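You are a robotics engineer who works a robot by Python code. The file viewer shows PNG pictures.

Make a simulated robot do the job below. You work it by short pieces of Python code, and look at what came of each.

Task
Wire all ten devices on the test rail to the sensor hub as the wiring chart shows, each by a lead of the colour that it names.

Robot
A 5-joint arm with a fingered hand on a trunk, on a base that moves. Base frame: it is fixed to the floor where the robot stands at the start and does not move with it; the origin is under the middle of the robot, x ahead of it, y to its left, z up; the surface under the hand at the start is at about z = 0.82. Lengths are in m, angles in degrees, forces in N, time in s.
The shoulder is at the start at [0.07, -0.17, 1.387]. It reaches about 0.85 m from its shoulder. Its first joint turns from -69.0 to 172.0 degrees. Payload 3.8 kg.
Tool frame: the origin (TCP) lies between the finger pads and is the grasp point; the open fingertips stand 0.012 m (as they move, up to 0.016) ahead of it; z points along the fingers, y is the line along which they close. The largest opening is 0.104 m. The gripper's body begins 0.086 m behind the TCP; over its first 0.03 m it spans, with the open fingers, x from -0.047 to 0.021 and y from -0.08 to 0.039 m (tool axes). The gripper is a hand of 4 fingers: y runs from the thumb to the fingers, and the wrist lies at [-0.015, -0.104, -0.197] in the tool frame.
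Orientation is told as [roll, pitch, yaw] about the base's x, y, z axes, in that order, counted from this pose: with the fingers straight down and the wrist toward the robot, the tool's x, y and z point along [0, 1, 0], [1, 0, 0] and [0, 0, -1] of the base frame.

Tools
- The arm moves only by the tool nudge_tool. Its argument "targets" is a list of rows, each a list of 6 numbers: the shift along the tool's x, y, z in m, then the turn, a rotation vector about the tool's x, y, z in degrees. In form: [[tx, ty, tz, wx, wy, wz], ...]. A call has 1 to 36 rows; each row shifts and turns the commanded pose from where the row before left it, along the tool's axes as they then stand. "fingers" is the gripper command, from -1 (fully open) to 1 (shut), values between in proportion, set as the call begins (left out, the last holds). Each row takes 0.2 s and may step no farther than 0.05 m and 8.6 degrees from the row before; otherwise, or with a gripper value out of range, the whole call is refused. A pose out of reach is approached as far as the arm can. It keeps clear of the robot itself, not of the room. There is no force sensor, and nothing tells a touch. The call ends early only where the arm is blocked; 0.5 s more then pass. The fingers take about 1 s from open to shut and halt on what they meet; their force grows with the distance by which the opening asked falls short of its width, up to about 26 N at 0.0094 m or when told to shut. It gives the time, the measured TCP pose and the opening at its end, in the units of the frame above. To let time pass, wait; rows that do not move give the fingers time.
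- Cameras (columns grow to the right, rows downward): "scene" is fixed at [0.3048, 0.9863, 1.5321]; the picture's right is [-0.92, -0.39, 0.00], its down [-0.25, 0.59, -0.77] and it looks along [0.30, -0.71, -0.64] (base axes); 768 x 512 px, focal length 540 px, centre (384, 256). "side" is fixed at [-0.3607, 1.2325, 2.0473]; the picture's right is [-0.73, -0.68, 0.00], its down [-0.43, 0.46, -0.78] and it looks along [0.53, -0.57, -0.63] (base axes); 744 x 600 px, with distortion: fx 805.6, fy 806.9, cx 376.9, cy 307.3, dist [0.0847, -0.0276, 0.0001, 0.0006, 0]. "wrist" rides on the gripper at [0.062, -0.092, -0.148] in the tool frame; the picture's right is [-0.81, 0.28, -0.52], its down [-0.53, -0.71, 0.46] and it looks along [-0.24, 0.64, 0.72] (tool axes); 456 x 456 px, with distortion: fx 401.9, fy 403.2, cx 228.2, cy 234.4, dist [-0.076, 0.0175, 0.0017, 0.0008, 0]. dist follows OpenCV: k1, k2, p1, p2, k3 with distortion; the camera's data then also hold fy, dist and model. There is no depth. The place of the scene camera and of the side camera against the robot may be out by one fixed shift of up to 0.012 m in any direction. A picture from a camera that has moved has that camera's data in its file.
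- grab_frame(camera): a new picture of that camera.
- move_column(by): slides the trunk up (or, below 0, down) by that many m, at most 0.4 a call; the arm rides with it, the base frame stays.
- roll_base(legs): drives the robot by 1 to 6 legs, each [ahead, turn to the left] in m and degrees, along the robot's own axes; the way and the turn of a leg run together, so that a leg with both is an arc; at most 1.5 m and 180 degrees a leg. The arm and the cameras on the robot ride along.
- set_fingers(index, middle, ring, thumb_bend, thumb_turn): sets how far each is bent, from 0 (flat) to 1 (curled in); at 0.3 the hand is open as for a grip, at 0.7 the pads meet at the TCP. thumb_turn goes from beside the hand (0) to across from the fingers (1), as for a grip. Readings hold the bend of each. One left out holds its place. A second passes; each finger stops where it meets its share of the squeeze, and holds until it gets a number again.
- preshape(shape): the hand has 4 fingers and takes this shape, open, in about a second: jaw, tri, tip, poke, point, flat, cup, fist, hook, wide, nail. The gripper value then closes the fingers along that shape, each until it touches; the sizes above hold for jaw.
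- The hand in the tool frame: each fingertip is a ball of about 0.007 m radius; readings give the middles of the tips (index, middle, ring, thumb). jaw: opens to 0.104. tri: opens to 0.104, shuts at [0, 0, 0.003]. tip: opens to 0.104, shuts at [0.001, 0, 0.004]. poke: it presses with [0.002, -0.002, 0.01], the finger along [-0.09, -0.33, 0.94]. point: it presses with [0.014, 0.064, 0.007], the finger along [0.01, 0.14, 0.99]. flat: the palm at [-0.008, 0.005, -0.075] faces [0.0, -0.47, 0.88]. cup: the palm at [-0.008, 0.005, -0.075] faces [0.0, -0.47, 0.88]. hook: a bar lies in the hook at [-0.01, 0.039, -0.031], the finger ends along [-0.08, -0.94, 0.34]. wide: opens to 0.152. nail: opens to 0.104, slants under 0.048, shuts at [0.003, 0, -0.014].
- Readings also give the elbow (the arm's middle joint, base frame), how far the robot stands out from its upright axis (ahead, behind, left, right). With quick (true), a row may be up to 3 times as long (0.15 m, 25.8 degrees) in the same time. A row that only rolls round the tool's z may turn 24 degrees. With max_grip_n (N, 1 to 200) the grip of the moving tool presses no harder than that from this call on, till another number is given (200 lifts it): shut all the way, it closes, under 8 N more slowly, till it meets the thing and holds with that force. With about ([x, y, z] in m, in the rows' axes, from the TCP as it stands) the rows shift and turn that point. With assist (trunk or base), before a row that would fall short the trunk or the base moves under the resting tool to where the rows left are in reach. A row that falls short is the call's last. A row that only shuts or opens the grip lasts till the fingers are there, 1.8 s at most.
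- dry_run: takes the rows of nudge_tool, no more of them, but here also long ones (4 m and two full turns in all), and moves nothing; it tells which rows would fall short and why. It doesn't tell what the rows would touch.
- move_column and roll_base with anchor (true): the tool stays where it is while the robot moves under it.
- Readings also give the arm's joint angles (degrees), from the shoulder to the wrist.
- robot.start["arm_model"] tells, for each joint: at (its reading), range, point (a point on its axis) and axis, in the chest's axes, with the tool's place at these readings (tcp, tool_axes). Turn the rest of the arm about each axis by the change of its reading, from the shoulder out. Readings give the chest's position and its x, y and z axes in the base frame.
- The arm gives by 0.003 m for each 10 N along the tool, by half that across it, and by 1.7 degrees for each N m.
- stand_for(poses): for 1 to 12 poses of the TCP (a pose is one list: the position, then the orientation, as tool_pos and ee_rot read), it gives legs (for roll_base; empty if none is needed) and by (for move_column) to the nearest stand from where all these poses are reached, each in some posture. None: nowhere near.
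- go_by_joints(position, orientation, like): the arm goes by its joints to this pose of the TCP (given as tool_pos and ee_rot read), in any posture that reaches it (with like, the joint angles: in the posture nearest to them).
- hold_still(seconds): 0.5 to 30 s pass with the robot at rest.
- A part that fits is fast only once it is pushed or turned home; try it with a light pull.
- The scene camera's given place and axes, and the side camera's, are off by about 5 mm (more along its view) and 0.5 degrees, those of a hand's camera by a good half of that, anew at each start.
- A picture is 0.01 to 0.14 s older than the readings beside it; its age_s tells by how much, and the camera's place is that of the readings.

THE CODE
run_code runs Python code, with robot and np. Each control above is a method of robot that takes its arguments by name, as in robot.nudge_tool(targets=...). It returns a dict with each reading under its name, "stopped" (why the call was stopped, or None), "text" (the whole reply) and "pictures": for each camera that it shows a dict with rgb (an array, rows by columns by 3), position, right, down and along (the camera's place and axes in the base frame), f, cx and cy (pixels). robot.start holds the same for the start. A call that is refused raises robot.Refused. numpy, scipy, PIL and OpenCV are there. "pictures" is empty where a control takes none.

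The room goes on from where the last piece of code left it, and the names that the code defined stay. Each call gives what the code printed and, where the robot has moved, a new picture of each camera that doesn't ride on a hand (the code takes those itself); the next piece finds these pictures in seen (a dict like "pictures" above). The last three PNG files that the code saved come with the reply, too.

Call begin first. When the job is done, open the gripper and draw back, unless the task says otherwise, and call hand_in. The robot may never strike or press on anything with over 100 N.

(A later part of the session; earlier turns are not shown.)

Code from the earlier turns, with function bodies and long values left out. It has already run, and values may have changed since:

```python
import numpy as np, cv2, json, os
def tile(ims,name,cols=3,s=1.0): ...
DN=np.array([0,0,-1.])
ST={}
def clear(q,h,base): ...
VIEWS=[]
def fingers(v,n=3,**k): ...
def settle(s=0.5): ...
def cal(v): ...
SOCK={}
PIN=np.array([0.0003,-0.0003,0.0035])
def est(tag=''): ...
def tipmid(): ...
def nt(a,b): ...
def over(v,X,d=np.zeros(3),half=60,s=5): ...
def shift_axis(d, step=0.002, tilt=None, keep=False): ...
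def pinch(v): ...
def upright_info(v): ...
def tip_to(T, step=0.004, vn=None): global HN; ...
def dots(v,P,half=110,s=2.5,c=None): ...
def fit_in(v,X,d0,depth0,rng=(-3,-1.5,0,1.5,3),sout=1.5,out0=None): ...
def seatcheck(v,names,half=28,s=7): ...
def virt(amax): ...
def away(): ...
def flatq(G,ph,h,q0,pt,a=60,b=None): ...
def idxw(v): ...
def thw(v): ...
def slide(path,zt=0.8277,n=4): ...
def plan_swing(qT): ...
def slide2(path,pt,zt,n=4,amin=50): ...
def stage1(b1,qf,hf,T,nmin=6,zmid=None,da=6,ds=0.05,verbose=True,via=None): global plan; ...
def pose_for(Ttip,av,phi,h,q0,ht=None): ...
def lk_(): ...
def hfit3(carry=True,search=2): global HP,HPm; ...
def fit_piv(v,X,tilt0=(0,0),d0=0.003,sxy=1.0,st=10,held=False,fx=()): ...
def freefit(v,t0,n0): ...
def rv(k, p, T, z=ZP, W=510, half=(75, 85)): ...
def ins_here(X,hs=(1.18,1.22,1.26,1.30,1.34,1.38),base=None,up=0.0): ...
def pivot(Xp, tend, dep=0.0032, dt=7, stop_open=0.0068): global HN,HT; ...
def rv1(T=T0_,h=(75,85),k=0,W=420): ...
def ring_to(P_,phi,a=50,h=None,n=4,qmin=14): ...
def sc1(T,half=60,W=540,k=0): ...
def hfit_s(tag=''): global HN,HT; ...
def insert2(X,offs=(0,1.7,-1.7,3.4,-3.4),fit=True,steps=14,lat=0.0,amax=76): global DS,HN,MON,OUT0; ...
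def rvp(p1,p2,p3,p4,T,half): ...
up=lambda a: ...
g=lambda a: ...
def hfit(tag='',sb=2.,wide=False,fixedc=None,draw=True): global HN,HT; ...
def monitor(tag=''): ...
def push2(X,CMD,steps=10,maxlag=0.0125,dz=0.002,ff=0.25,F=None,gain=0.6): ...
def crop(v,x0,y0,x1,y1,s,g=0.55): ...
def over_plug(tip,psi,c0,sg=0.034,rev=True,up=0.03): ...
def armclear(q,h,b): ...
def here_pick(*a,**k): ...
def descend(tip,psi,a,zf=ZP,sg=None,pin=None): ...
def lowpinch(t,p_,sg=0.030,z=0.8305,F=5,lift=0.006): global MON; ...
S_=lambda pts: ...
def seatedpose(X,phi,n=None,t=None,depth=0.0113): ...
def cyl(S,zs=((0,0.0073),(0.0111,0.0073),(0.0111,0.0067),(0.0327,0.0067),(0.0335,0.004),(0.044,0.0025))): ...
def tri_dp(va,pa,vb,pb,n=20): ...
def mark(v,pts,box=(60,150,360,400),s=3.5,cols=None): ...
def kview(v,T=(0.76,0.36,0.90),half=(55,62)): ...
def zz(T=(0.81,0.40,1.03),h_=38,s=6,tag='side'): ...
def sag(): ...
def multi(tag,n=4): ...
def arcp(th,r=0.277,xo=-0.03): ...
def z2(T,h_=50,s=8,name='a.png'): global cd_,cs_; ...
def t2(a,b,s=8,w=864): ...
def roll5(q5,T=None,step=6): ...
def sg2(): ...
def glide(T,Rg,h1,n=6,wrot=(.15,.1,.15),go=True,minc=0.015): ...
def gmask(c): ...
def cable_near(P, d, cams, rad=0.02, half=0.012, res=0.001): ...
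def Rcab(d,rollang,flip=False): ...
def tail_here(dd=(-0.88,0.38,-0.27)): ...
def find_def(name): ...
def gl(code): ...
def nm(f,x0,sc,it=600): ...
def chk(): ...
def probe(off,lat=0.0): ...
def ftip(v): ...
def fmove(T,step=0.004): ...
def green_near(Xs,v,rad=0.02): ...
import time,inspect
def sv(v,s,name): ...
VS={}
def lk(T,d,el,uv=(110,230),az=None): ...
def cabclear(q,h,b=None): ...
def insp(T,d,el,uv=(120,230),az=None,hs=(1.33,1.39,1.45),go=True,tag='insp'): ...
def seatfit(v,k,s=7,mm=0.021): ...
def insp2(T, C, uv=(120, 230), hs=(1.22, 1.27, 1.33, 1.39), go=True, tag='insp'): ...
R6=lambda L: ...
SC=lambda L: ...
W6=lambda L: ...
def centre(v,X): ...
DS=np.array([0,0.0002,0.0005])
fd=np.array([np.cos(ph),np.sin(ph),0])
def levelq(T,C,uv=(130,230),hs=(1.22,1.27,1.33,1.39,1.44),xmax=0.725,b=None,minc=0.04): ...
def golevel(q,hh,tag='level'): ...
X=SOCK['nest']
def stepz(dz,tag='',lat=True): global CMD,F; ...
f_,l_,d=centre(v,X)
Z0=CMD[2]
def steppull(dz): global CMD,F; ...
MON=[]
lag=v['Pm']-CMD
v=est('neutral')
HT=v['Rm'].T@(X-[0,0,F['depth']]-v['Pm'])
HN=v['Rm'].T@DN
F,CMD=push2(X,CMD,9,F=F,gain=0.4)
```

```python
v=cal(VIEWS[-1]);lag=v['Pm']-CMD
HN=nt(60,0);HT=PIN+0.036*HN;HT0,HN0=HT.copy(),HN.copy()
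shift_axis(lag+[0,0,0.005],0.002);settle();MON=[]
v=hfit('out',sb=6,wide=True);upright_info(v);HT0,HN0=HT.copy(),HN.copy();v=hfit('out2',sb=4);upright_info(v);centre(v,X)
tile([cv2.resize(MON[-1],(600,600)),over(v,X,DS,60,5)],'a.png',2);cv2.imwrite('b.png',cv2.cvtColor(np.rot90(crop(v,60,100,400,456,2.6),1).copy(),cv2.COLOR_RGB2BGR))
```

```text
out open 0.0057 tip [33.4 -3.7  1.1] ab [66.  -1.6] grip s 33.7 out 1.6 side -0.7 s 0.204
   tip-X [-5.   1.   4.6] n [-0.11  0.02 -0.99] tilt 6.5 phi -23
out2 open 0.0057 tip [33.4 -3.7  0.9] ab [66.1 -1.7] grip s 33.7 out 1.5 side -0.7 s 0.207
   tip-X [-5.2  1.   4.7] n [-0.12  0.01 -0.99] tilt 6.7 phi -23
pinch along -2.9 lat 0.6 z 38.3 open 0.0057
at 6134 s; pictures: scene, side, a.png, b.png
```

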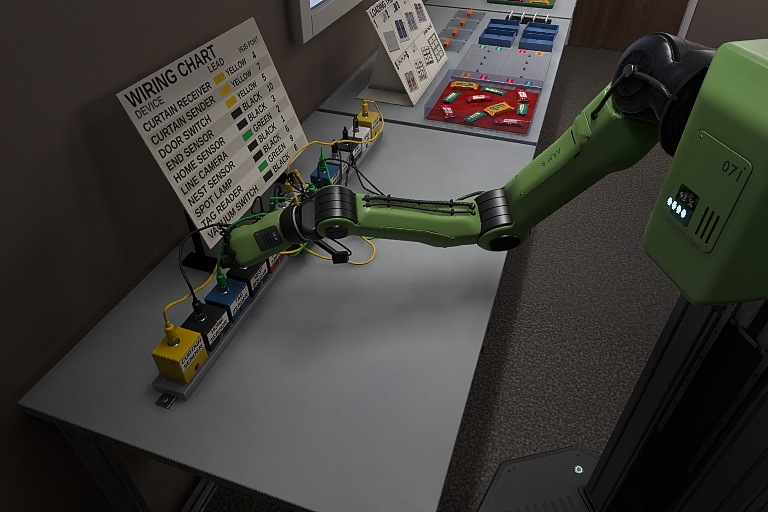

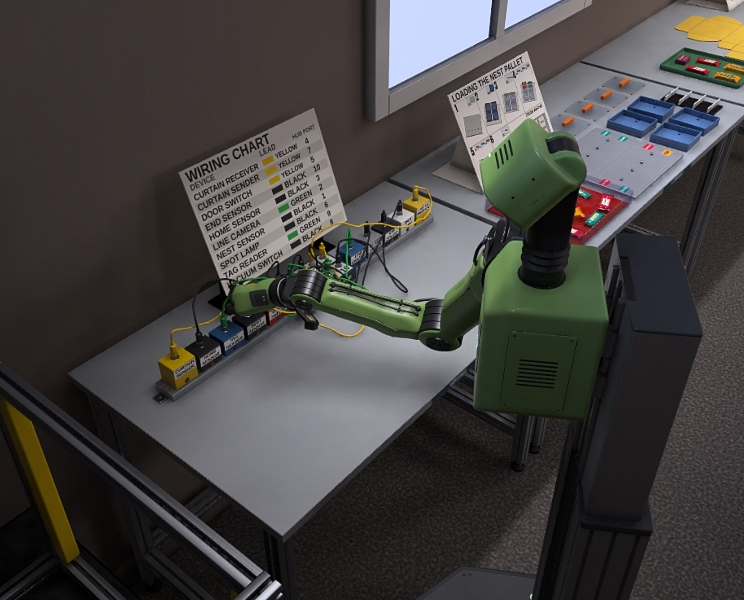

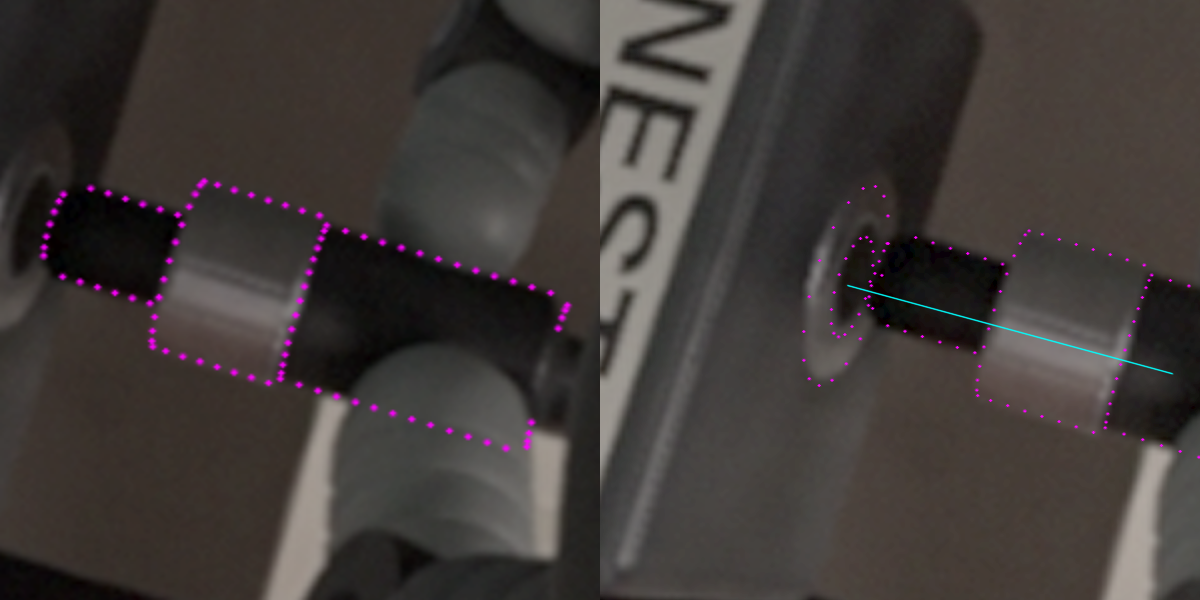

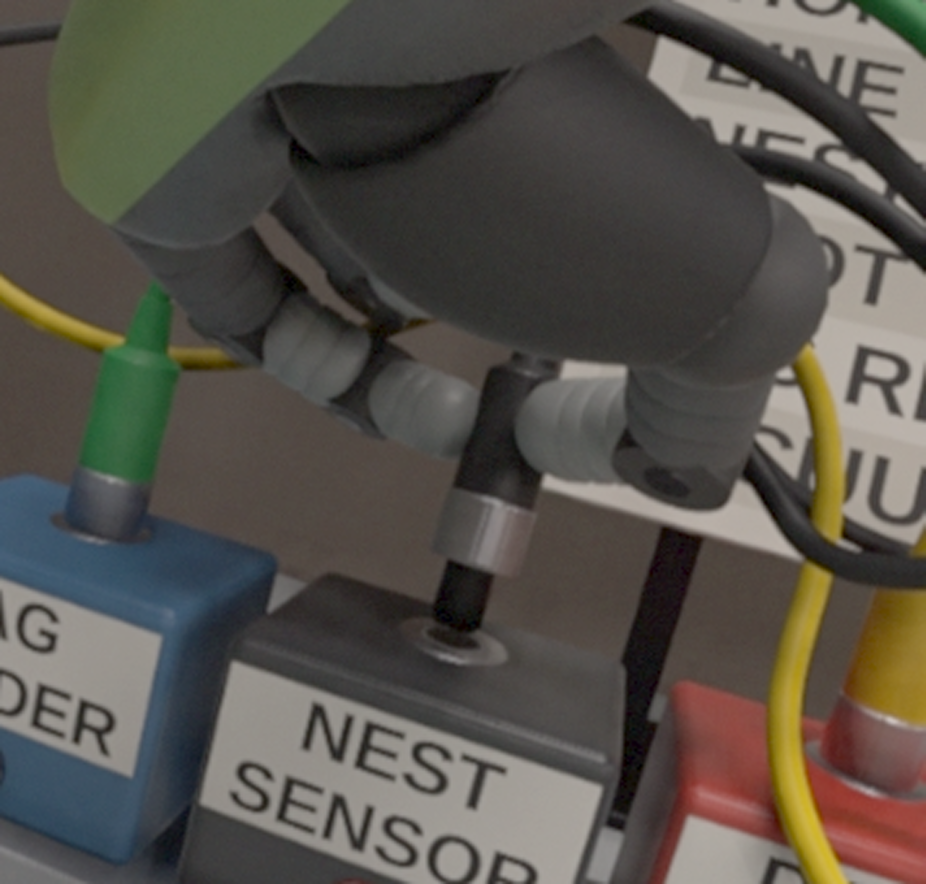

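```python
HT0,HN0=HT.copy(),HN.copy();MON=[]
tip_to(X+[0,0,0.0045],0.001,vn=virt(76));v=hfit('al',sb=3);upright_info(v);centre(v,X)
v=hfit('al',sb=3);upright_info(v)
tile([cv2.resize(MON[-1],(600,600)),over(v,X,DS,60,5)],'a.png',2)
```

```text
al open 0.0057 tip [33.7 -4.1  0.4] ab [66.8 -1.7] grip s 33.7 out 1.3 side -1.0 s 0.218
   tip-X [-1.6 -0.5  3.7] n [-0.02  0.01 -1.  ] tilt 1.0 phi -18
pinch along -2.2 lat -0.0 z 37.4 open 0.0057
al open 0.0057 tip [33.7 -4.1  0.4] ab [66.8 -1.8] grip s 33.7 out 1.4 side -1.0 s 0.216
   tip-X [-1.7 -0.5  3.7] n [-0.02  0.   -1.  ] tilt 1.0 phi -18
at 6136 s; pictures: scene, side, a.png
```

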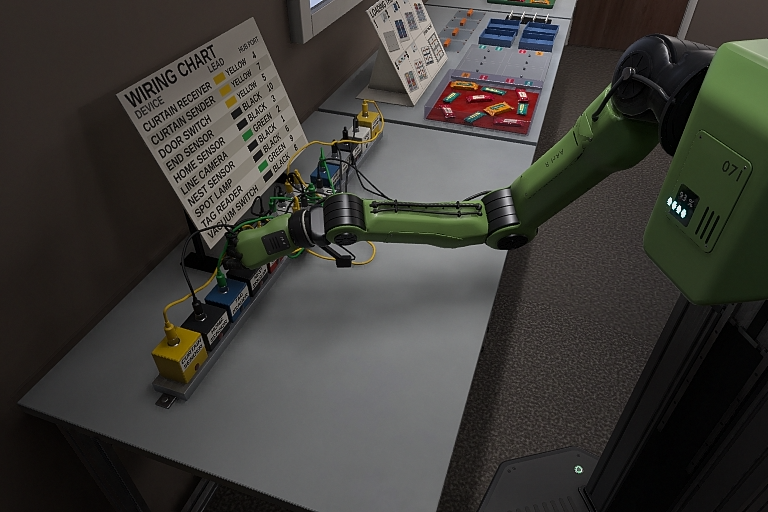

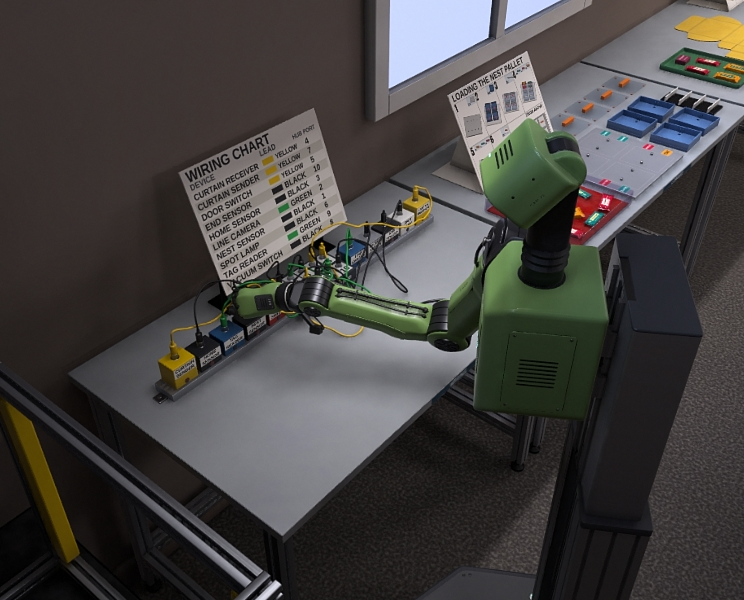

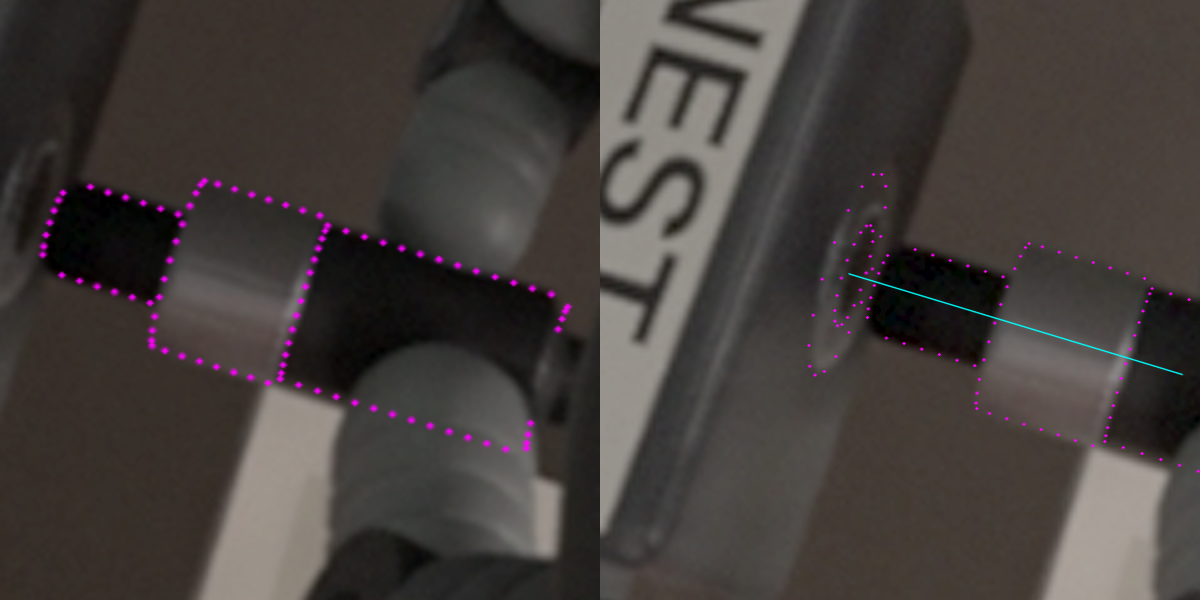

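```python
u=X-v['position'];u[2]=0;u/=np.linalg.norm(u);m_=tipmid();d_=HT-m_;o_=np.cross(HN,[0,1,0]);OUT0=float((d_-(d_@HN)*HN)@o_/np.linalg.norm(o_));print(OUT0)
MON=[];F,CMD=probe(-0.3)
```

```text
0.0013710514074052375
in depth 2.1 [1.3 1.1] s 34.3 sc 0.20 lag 2.5
tip [-1.2  0.8 -1.5] 0.0057
at 6139 s; pictures: scene, side, a.png
```

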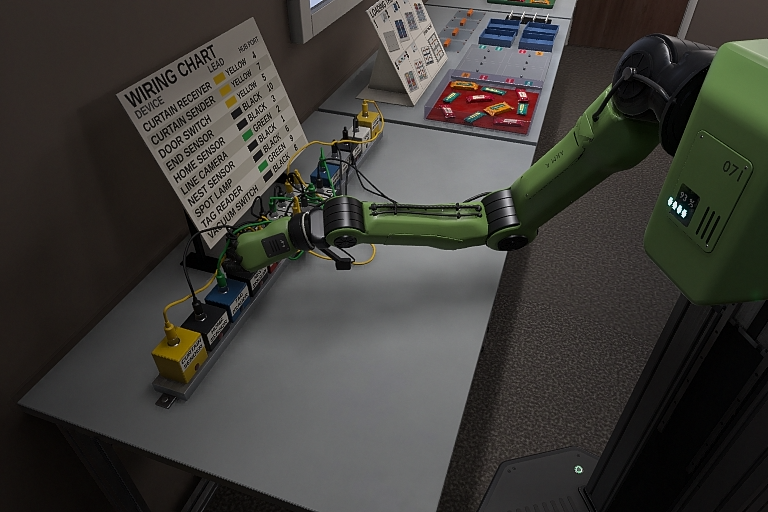

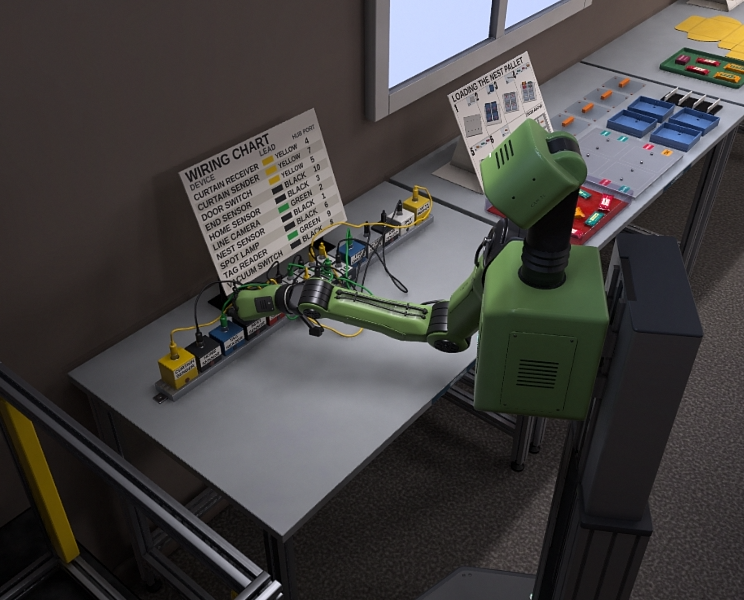

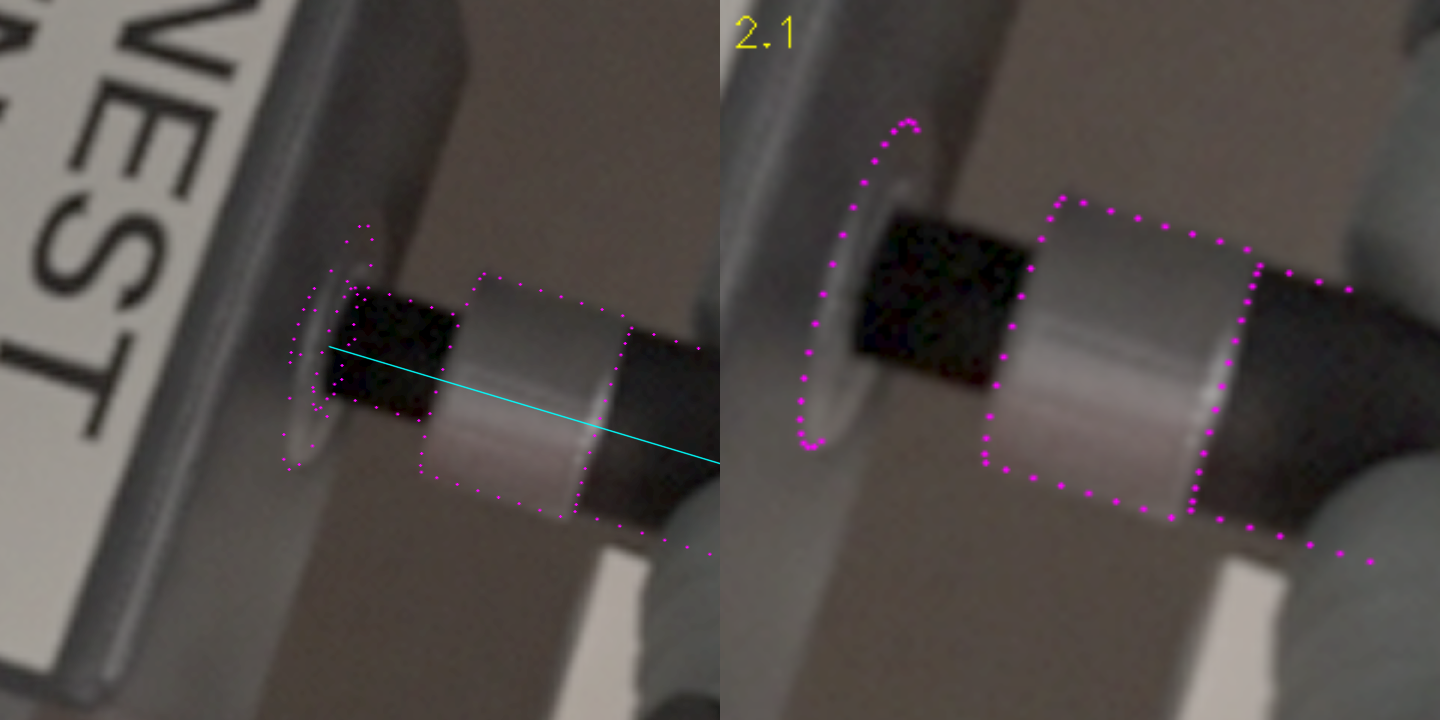

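```python
F,CMD=push2(X,CMD,4,F=F)
```

```text
push 0 model tip [-1.7  0.7 -4. ] | depth 4.2 tilt [1.2 0.7] s 34.5 lag [0.1 0.6 2. ] open 0.0057 sc 0.20 
push 1 model tip [-2.2  0.4 -4.2] | depth 4.6 tilt [0.6 1. ] s 34.8 lag [-0.1  1.2  3.9] open 0.0057 sc 0.19 
push 2 model tip [-2.1 -0.2 -4.8] | depth 5.5 tilt [0.8 0.1] s 35.0 lag [0.3 1.2 5.3] open 0.0057 sc 0.19 
push 3 model tip [-2.2  0.4 -5.5] | depth 6.0 tilt [0.6 0.3] s 34.8 lag [0.6 2.3 6.6] open 0.0057 sc 0.19
at 6145 s; pictures: scene, side, a.png
```

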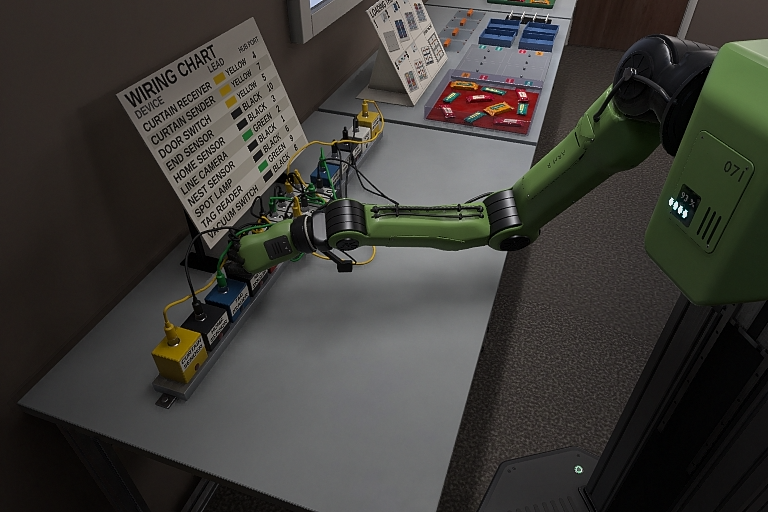

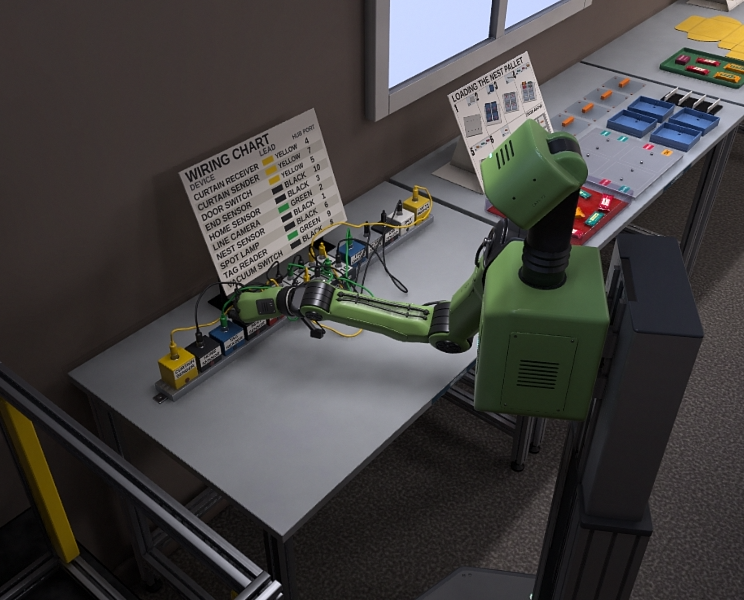

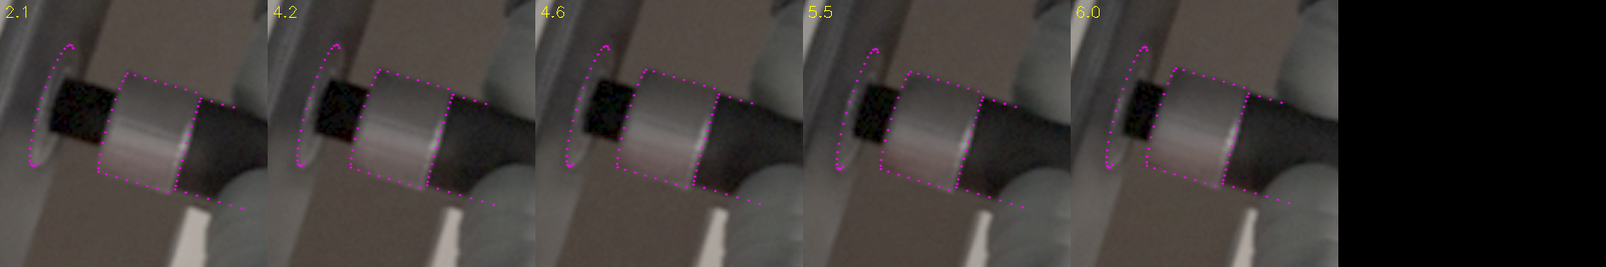

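```python
F,CMD=push2(X,CMD,7,F=F)
```

```text
push 0 model tip [-3.5  0.4 -7. ] | depth 7.1 tilt [-1.6  0.6] s 34.4 lag [-0.4  2.8  7.1] open 0.0057 sc 0.19 
push 1 model tip [ -3.3   0.6 -10.8] | depth 10.6 tilt [0.4 0.5] s 34.2 lag [-0.4  3.7  5.3] open 0.0062 sc 0.20 
push 2 model tip [ -3.8  -0.2 -11.4] | depth 11.4 tilt [ 0.1 -0.2] s 34.3 lag [-0.7  3.5  6.7] open 0.0063 sc 0.20
at 6150 s; pictures: scene, side, a.png
```

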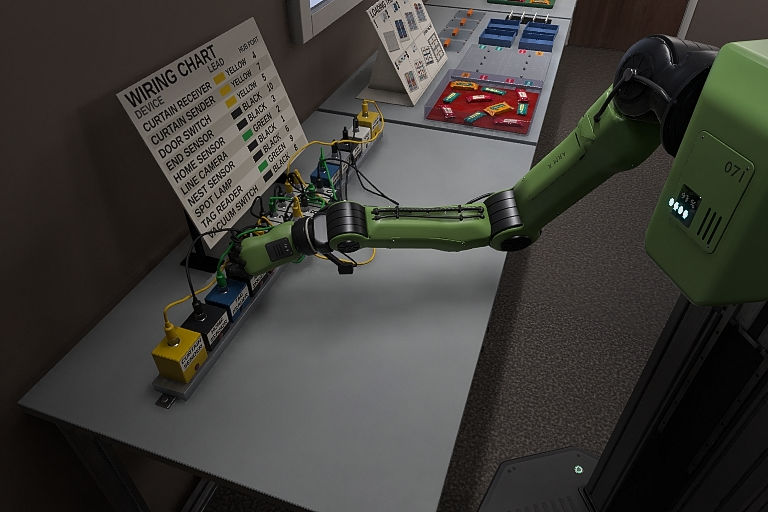

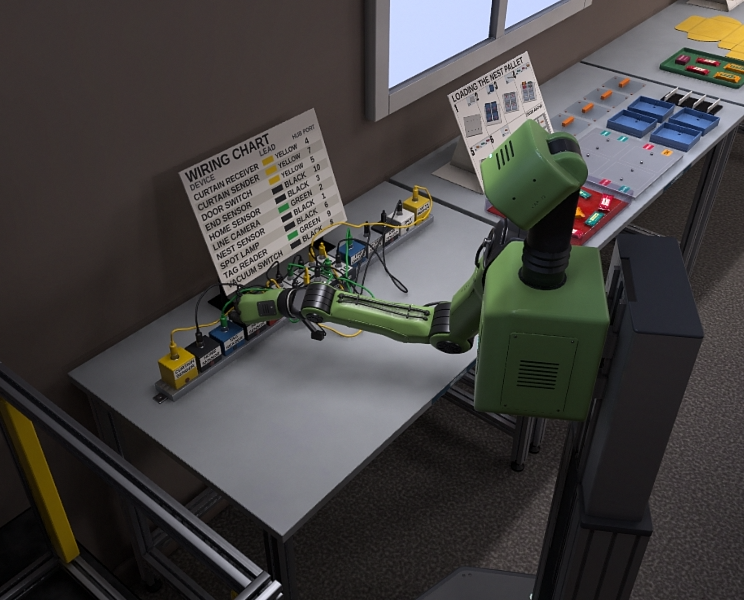

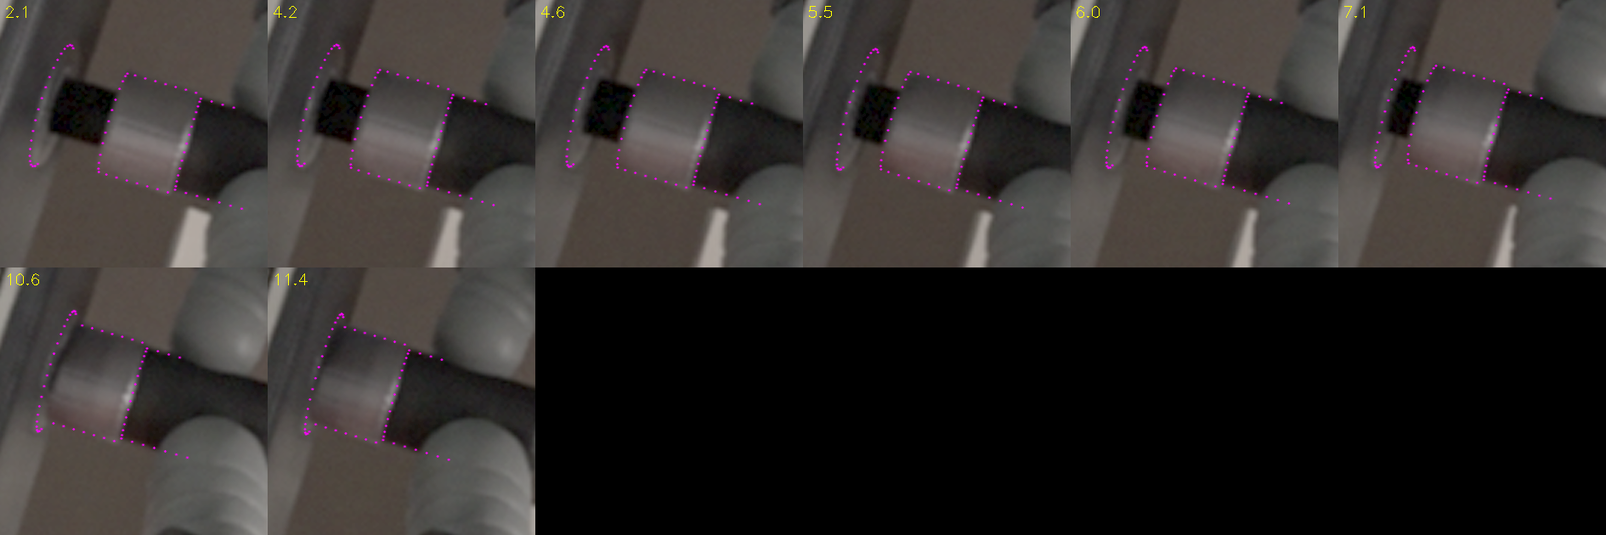

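```python
MON=[];F,CMD=push2(X,CMD,1,dz=0.0015,F=F)
v=cal(VIEWS[-1]);lag=v['Pm']-CMD;shift_axis(lag,0.002);CMD=CMD+lag;settle();v=est('unloaded');F=fit_in(v,X,DS,0.0113,rng=(-1.5,0));MON.append(F['im']);print('unloaded',round(F['depth']*1000,1),np.round((v['Pm']-CMD)*1000,1))
fingers(0.62,5);settle();v=est('released');F=fit_in(v,X,DS,0.012,rng=(-3,-1.5,0),sout=5);MON.append(F['im']);print('released',round(F['depth']*1000,1),F['tilt']);centre(v,X);seatfit(v,'nest');seatfit(v,'tag')
tile(MON,'a.png',3,1.4);cv2.imwrite('b.png',cv2.cvtColor(np.rot90(crop(v,60,100,400,456,2.6),1).copy(),cv2.COLOR_RGB2BGR))
```

```text
push 0 model tip [ -3.2  -0.1 -11.7] | depth 11.6 tilt [ 1.4 -0. ] s 34.2 lag [0.1 3.9 7.9] open 0.0063 sc 0.20 
unloaded 11.0 [-0.6  0.7  0.8]
released 11.0 [3.5516 1.2091]
pinch along -2.4 lat 0.9 z 22.4 open 0.0191
nest depth 9.5 lat -0.8 sc 0.20 dist 0.17
tag depth 9.3 lat -0.4 sc 0.16 dist 0.20
at 6156 s; pictures: scene, side, a.png, b.png
```

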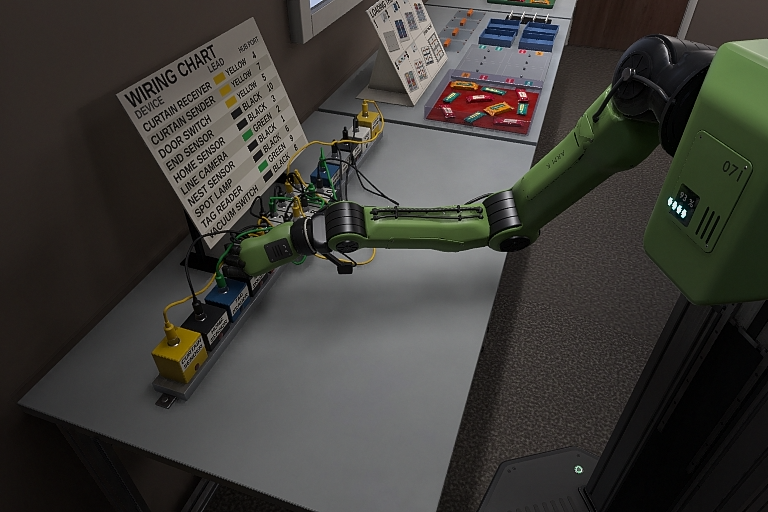

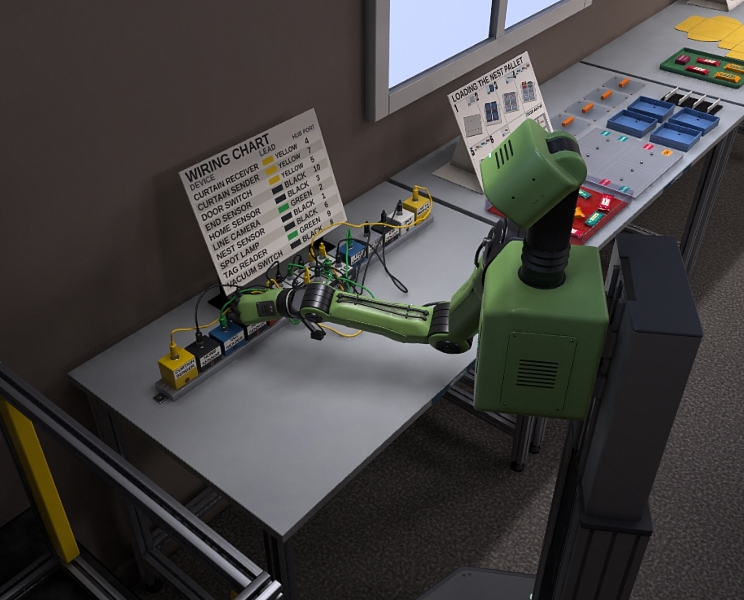

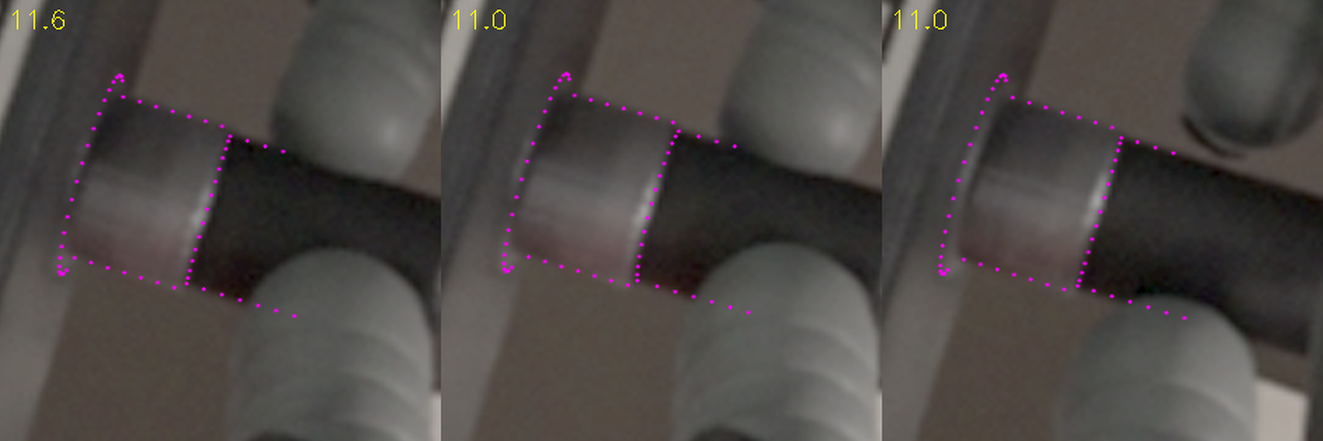

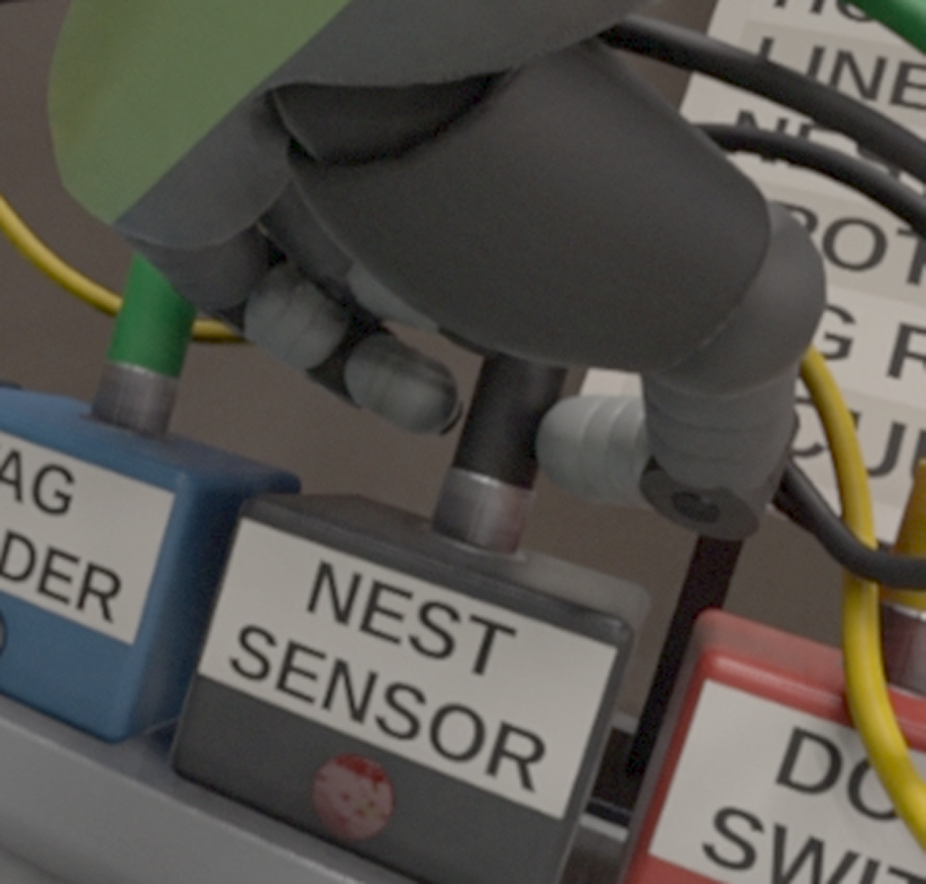

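```python
ims=[]
for d_ in (-0.010*fd,-0.015*fd,-0.02*fd,-0.03*fd+[0,0,0.002]):
    r=shift_axis(d_,0.003);settle();v=est();ims.append(np.rot90(crop(v,60,100,400,456,1.6),1).copy());print(r['stopped'],round(clear(ST['q'],ST['h'],ST['base']),3))
tile(ims,'b.png',4,0.7);z2(np.array([0.80,0.40,0.94]),55,7,'c.png')
```

```text
None 0.012
None 0.011
None 0.014
None 0.028
org [194.4608 193.3762] [195.4211 247.1736]
at 6165 s; pictures: scene, side, b.png, c.png
```

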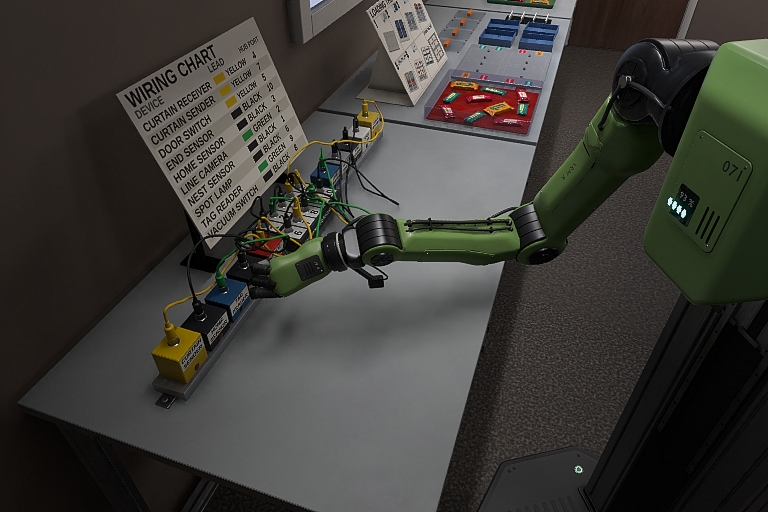

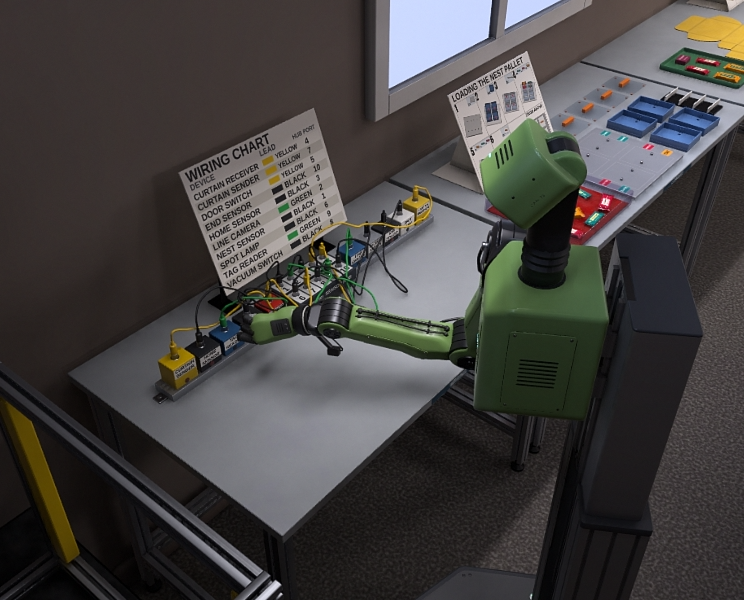

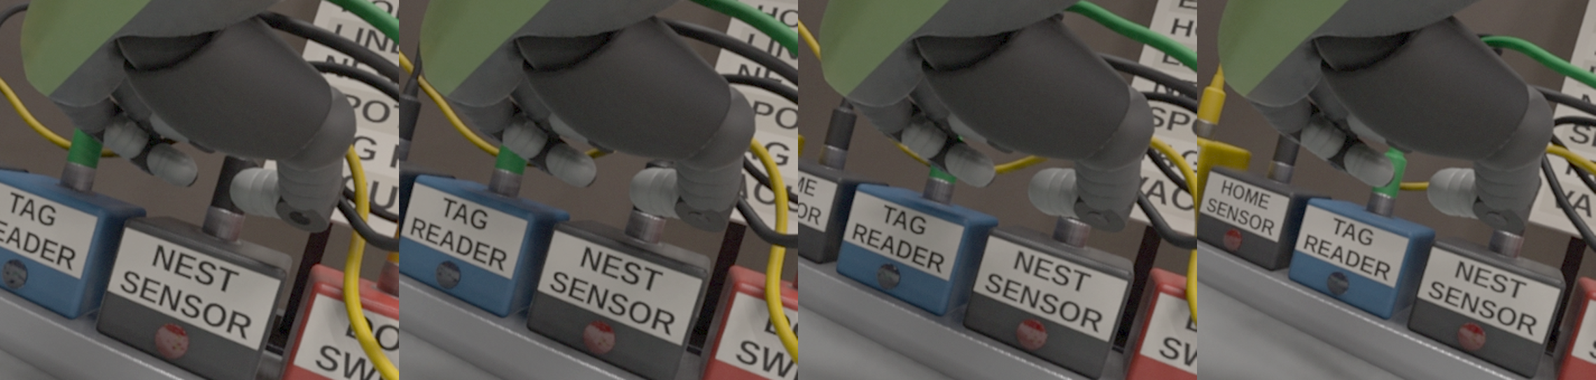

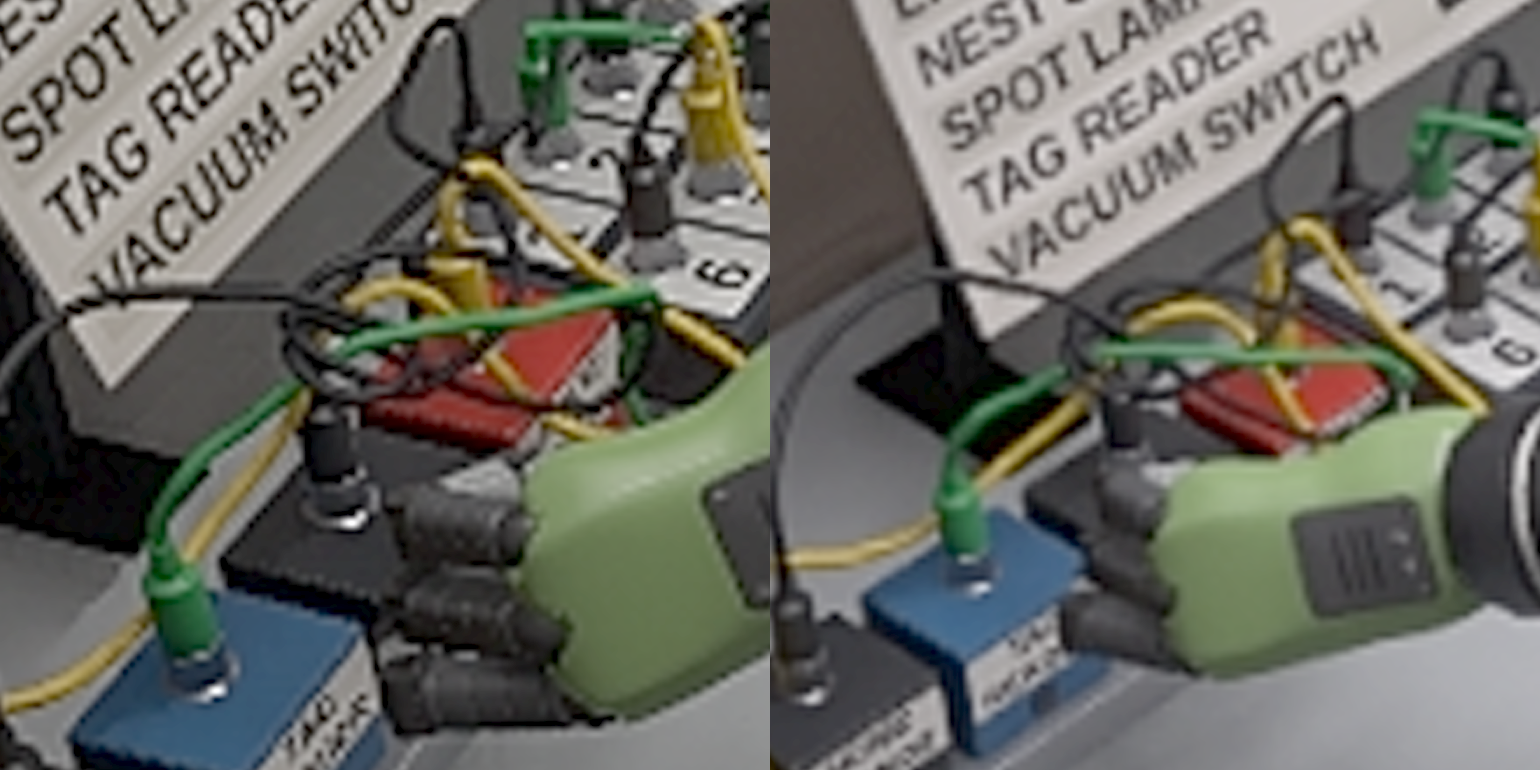

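```python
shift_axis(-0.045*fd+[0,0,0.01],0.006);settle()
q,hh=levelq(SOCK['tag']+[0,0,0.01],(0.55,0.36,0.90))
v=golevel(q,hh);VS['lv4']=v;print(v['position'])
for k in ('sender','home','tag','nest','door'): seatfit(v,k)
tile([np.rot90(x,1).copy() for x in seatcheck(v,['sender','home','tag','nest','door'],half=20,s=8)],'b.png',5)
cv2.imwrite('c.png',cv2.cvtColor(np.rot90(crop(v,40,0,300,456,3.2),1).copy(),cv2.COLOR_RGB2BGR));print(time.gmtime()[3:5])
```

```text
cost 0.40 [ -3.  20.  68.  23. -49.] 1.44 clear 0.051 xmax 0.725 cam [0.568 0.296 0.9  ] tcp [0.731 0.372 0.947]
path 0.022 0.742
[0.5693 0.2962 0.9036]
sender depth 9.5 lat 0.0 sc 0.20 dist 0.39
home depth 9.5 lat -0.4 sc 0.18 dist 0.34
tag depth 9.0 lat -0.8 sc 0.16 dist 0.30
nest depth 9.8 lat -0.8 sc 0.18 dist 0.28
door depth 9.3 lat -1.2 sc 0.20 dist 0.27
(14, 20)
at 6174 s; pictures: scene, side, b.png, c.png
```

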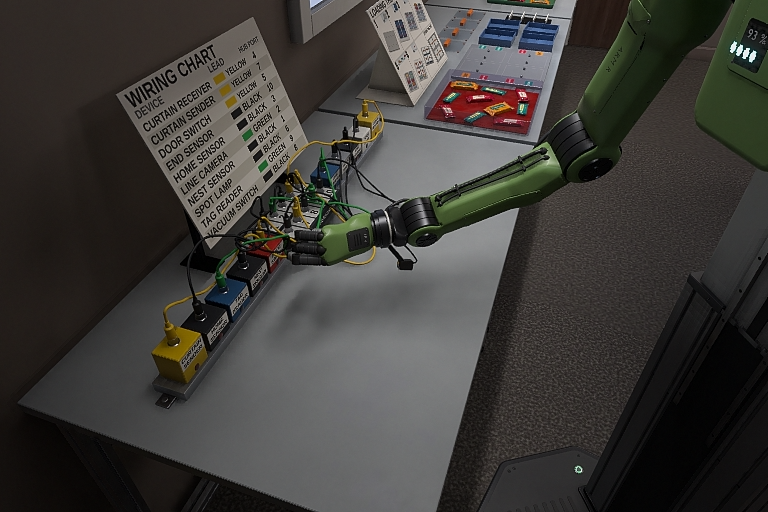

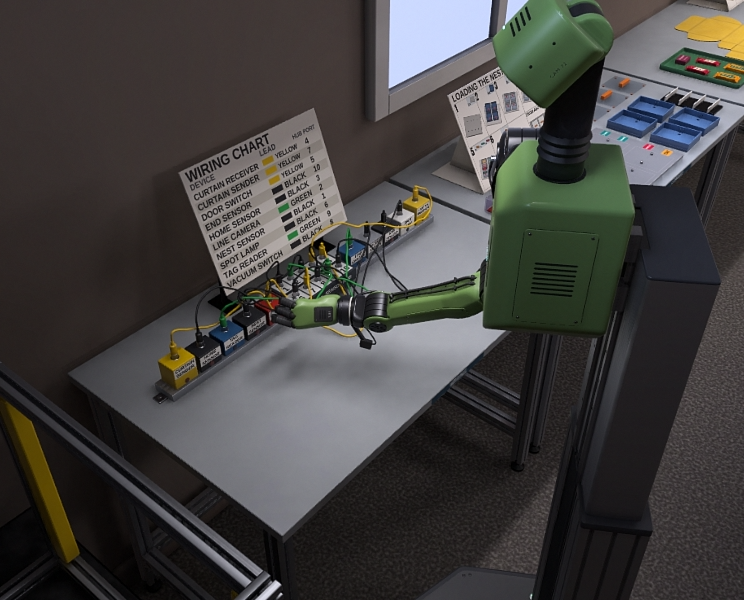

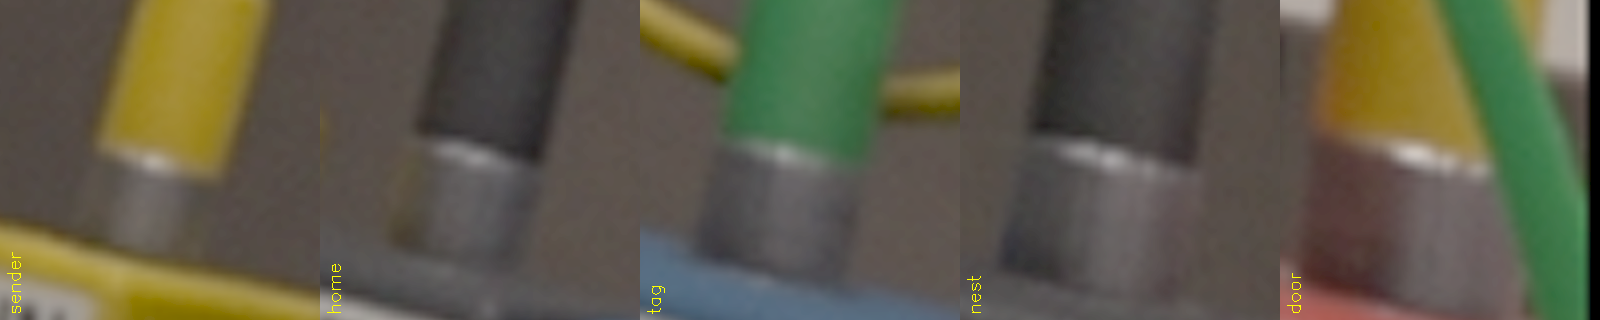

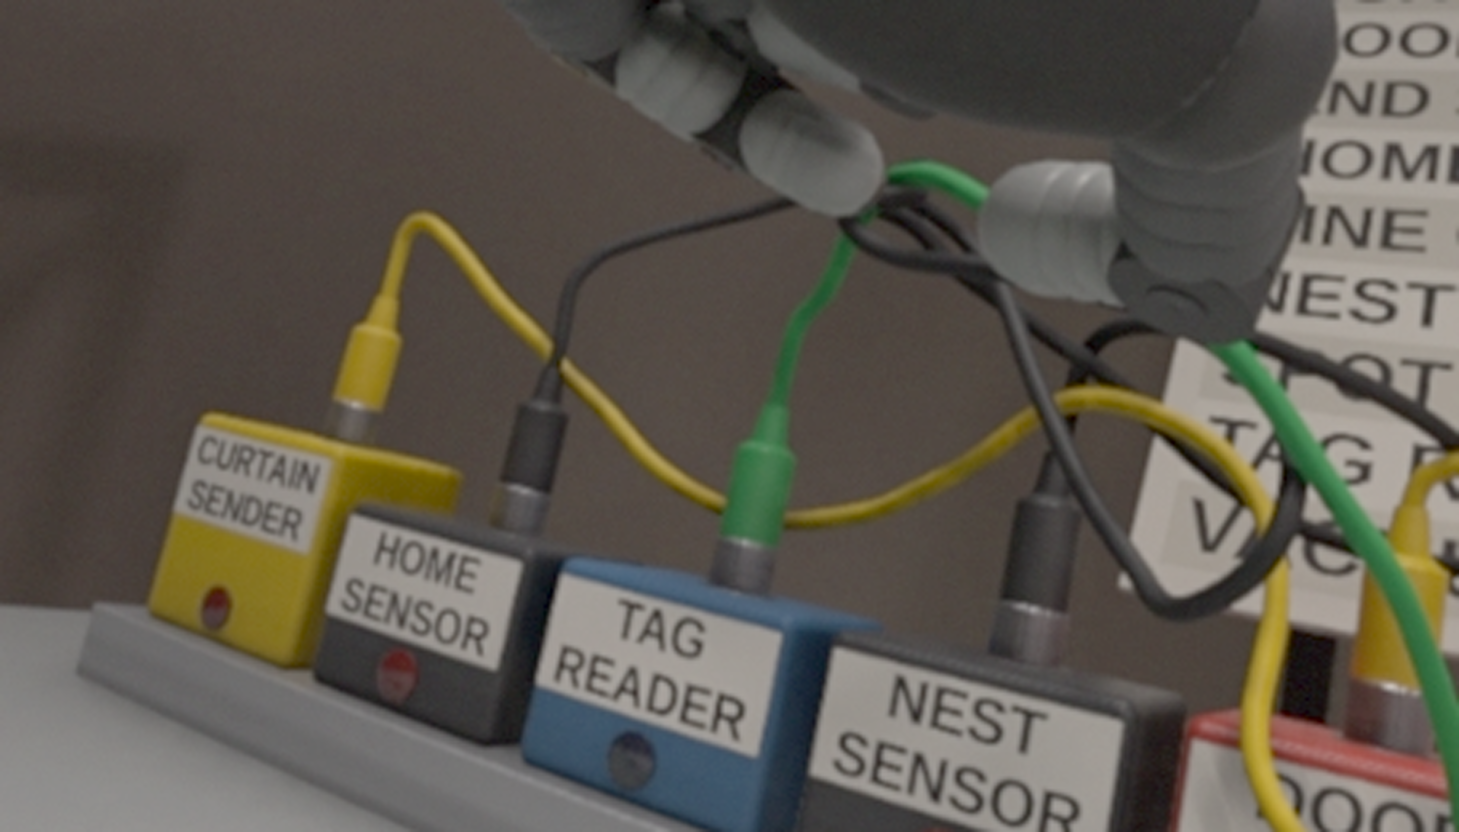

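```python
o=[np.rot90(x,1).copy() for w in (VS['lv3'],VS['lv4']) for x in seatcheck(w,['tag','nest'],half=22,s=9)]
tile(o,'a.png',4)
for T,C in [((0.83,0.23,0.885),(0.55,0.28,0.892)),((0.83,0.21,0.885),(0.55,0.2,0.895)),((0.83,0.19,0.885),(0.55,0.1,0.90))]:
    levelq(T,C,xmax=0.70)
```

```text
cost 2.16 [  -7.   30.   40.   53. -115.] 1.44 clear 0.040 xmax 0.700 cam [0.585 0.051 0.892] tcp [0.701 0.193 0.924]
cost 1.39 [  -7.   31.   36.   56. -115.] 1.44 clear 0.040 xmax 0.700 cam [0.585 0.029 0.895] tcp [0.701 0.172 0.925]
cost 0.71 [  -7.   33.   33.   58. -117.] 1.44 clear 0.040 xmax 0.700 cam [0.584 0.009 0.9  ] tcp [0.7   0.151 0.925]
at 6174 s; pictures: a.png
```

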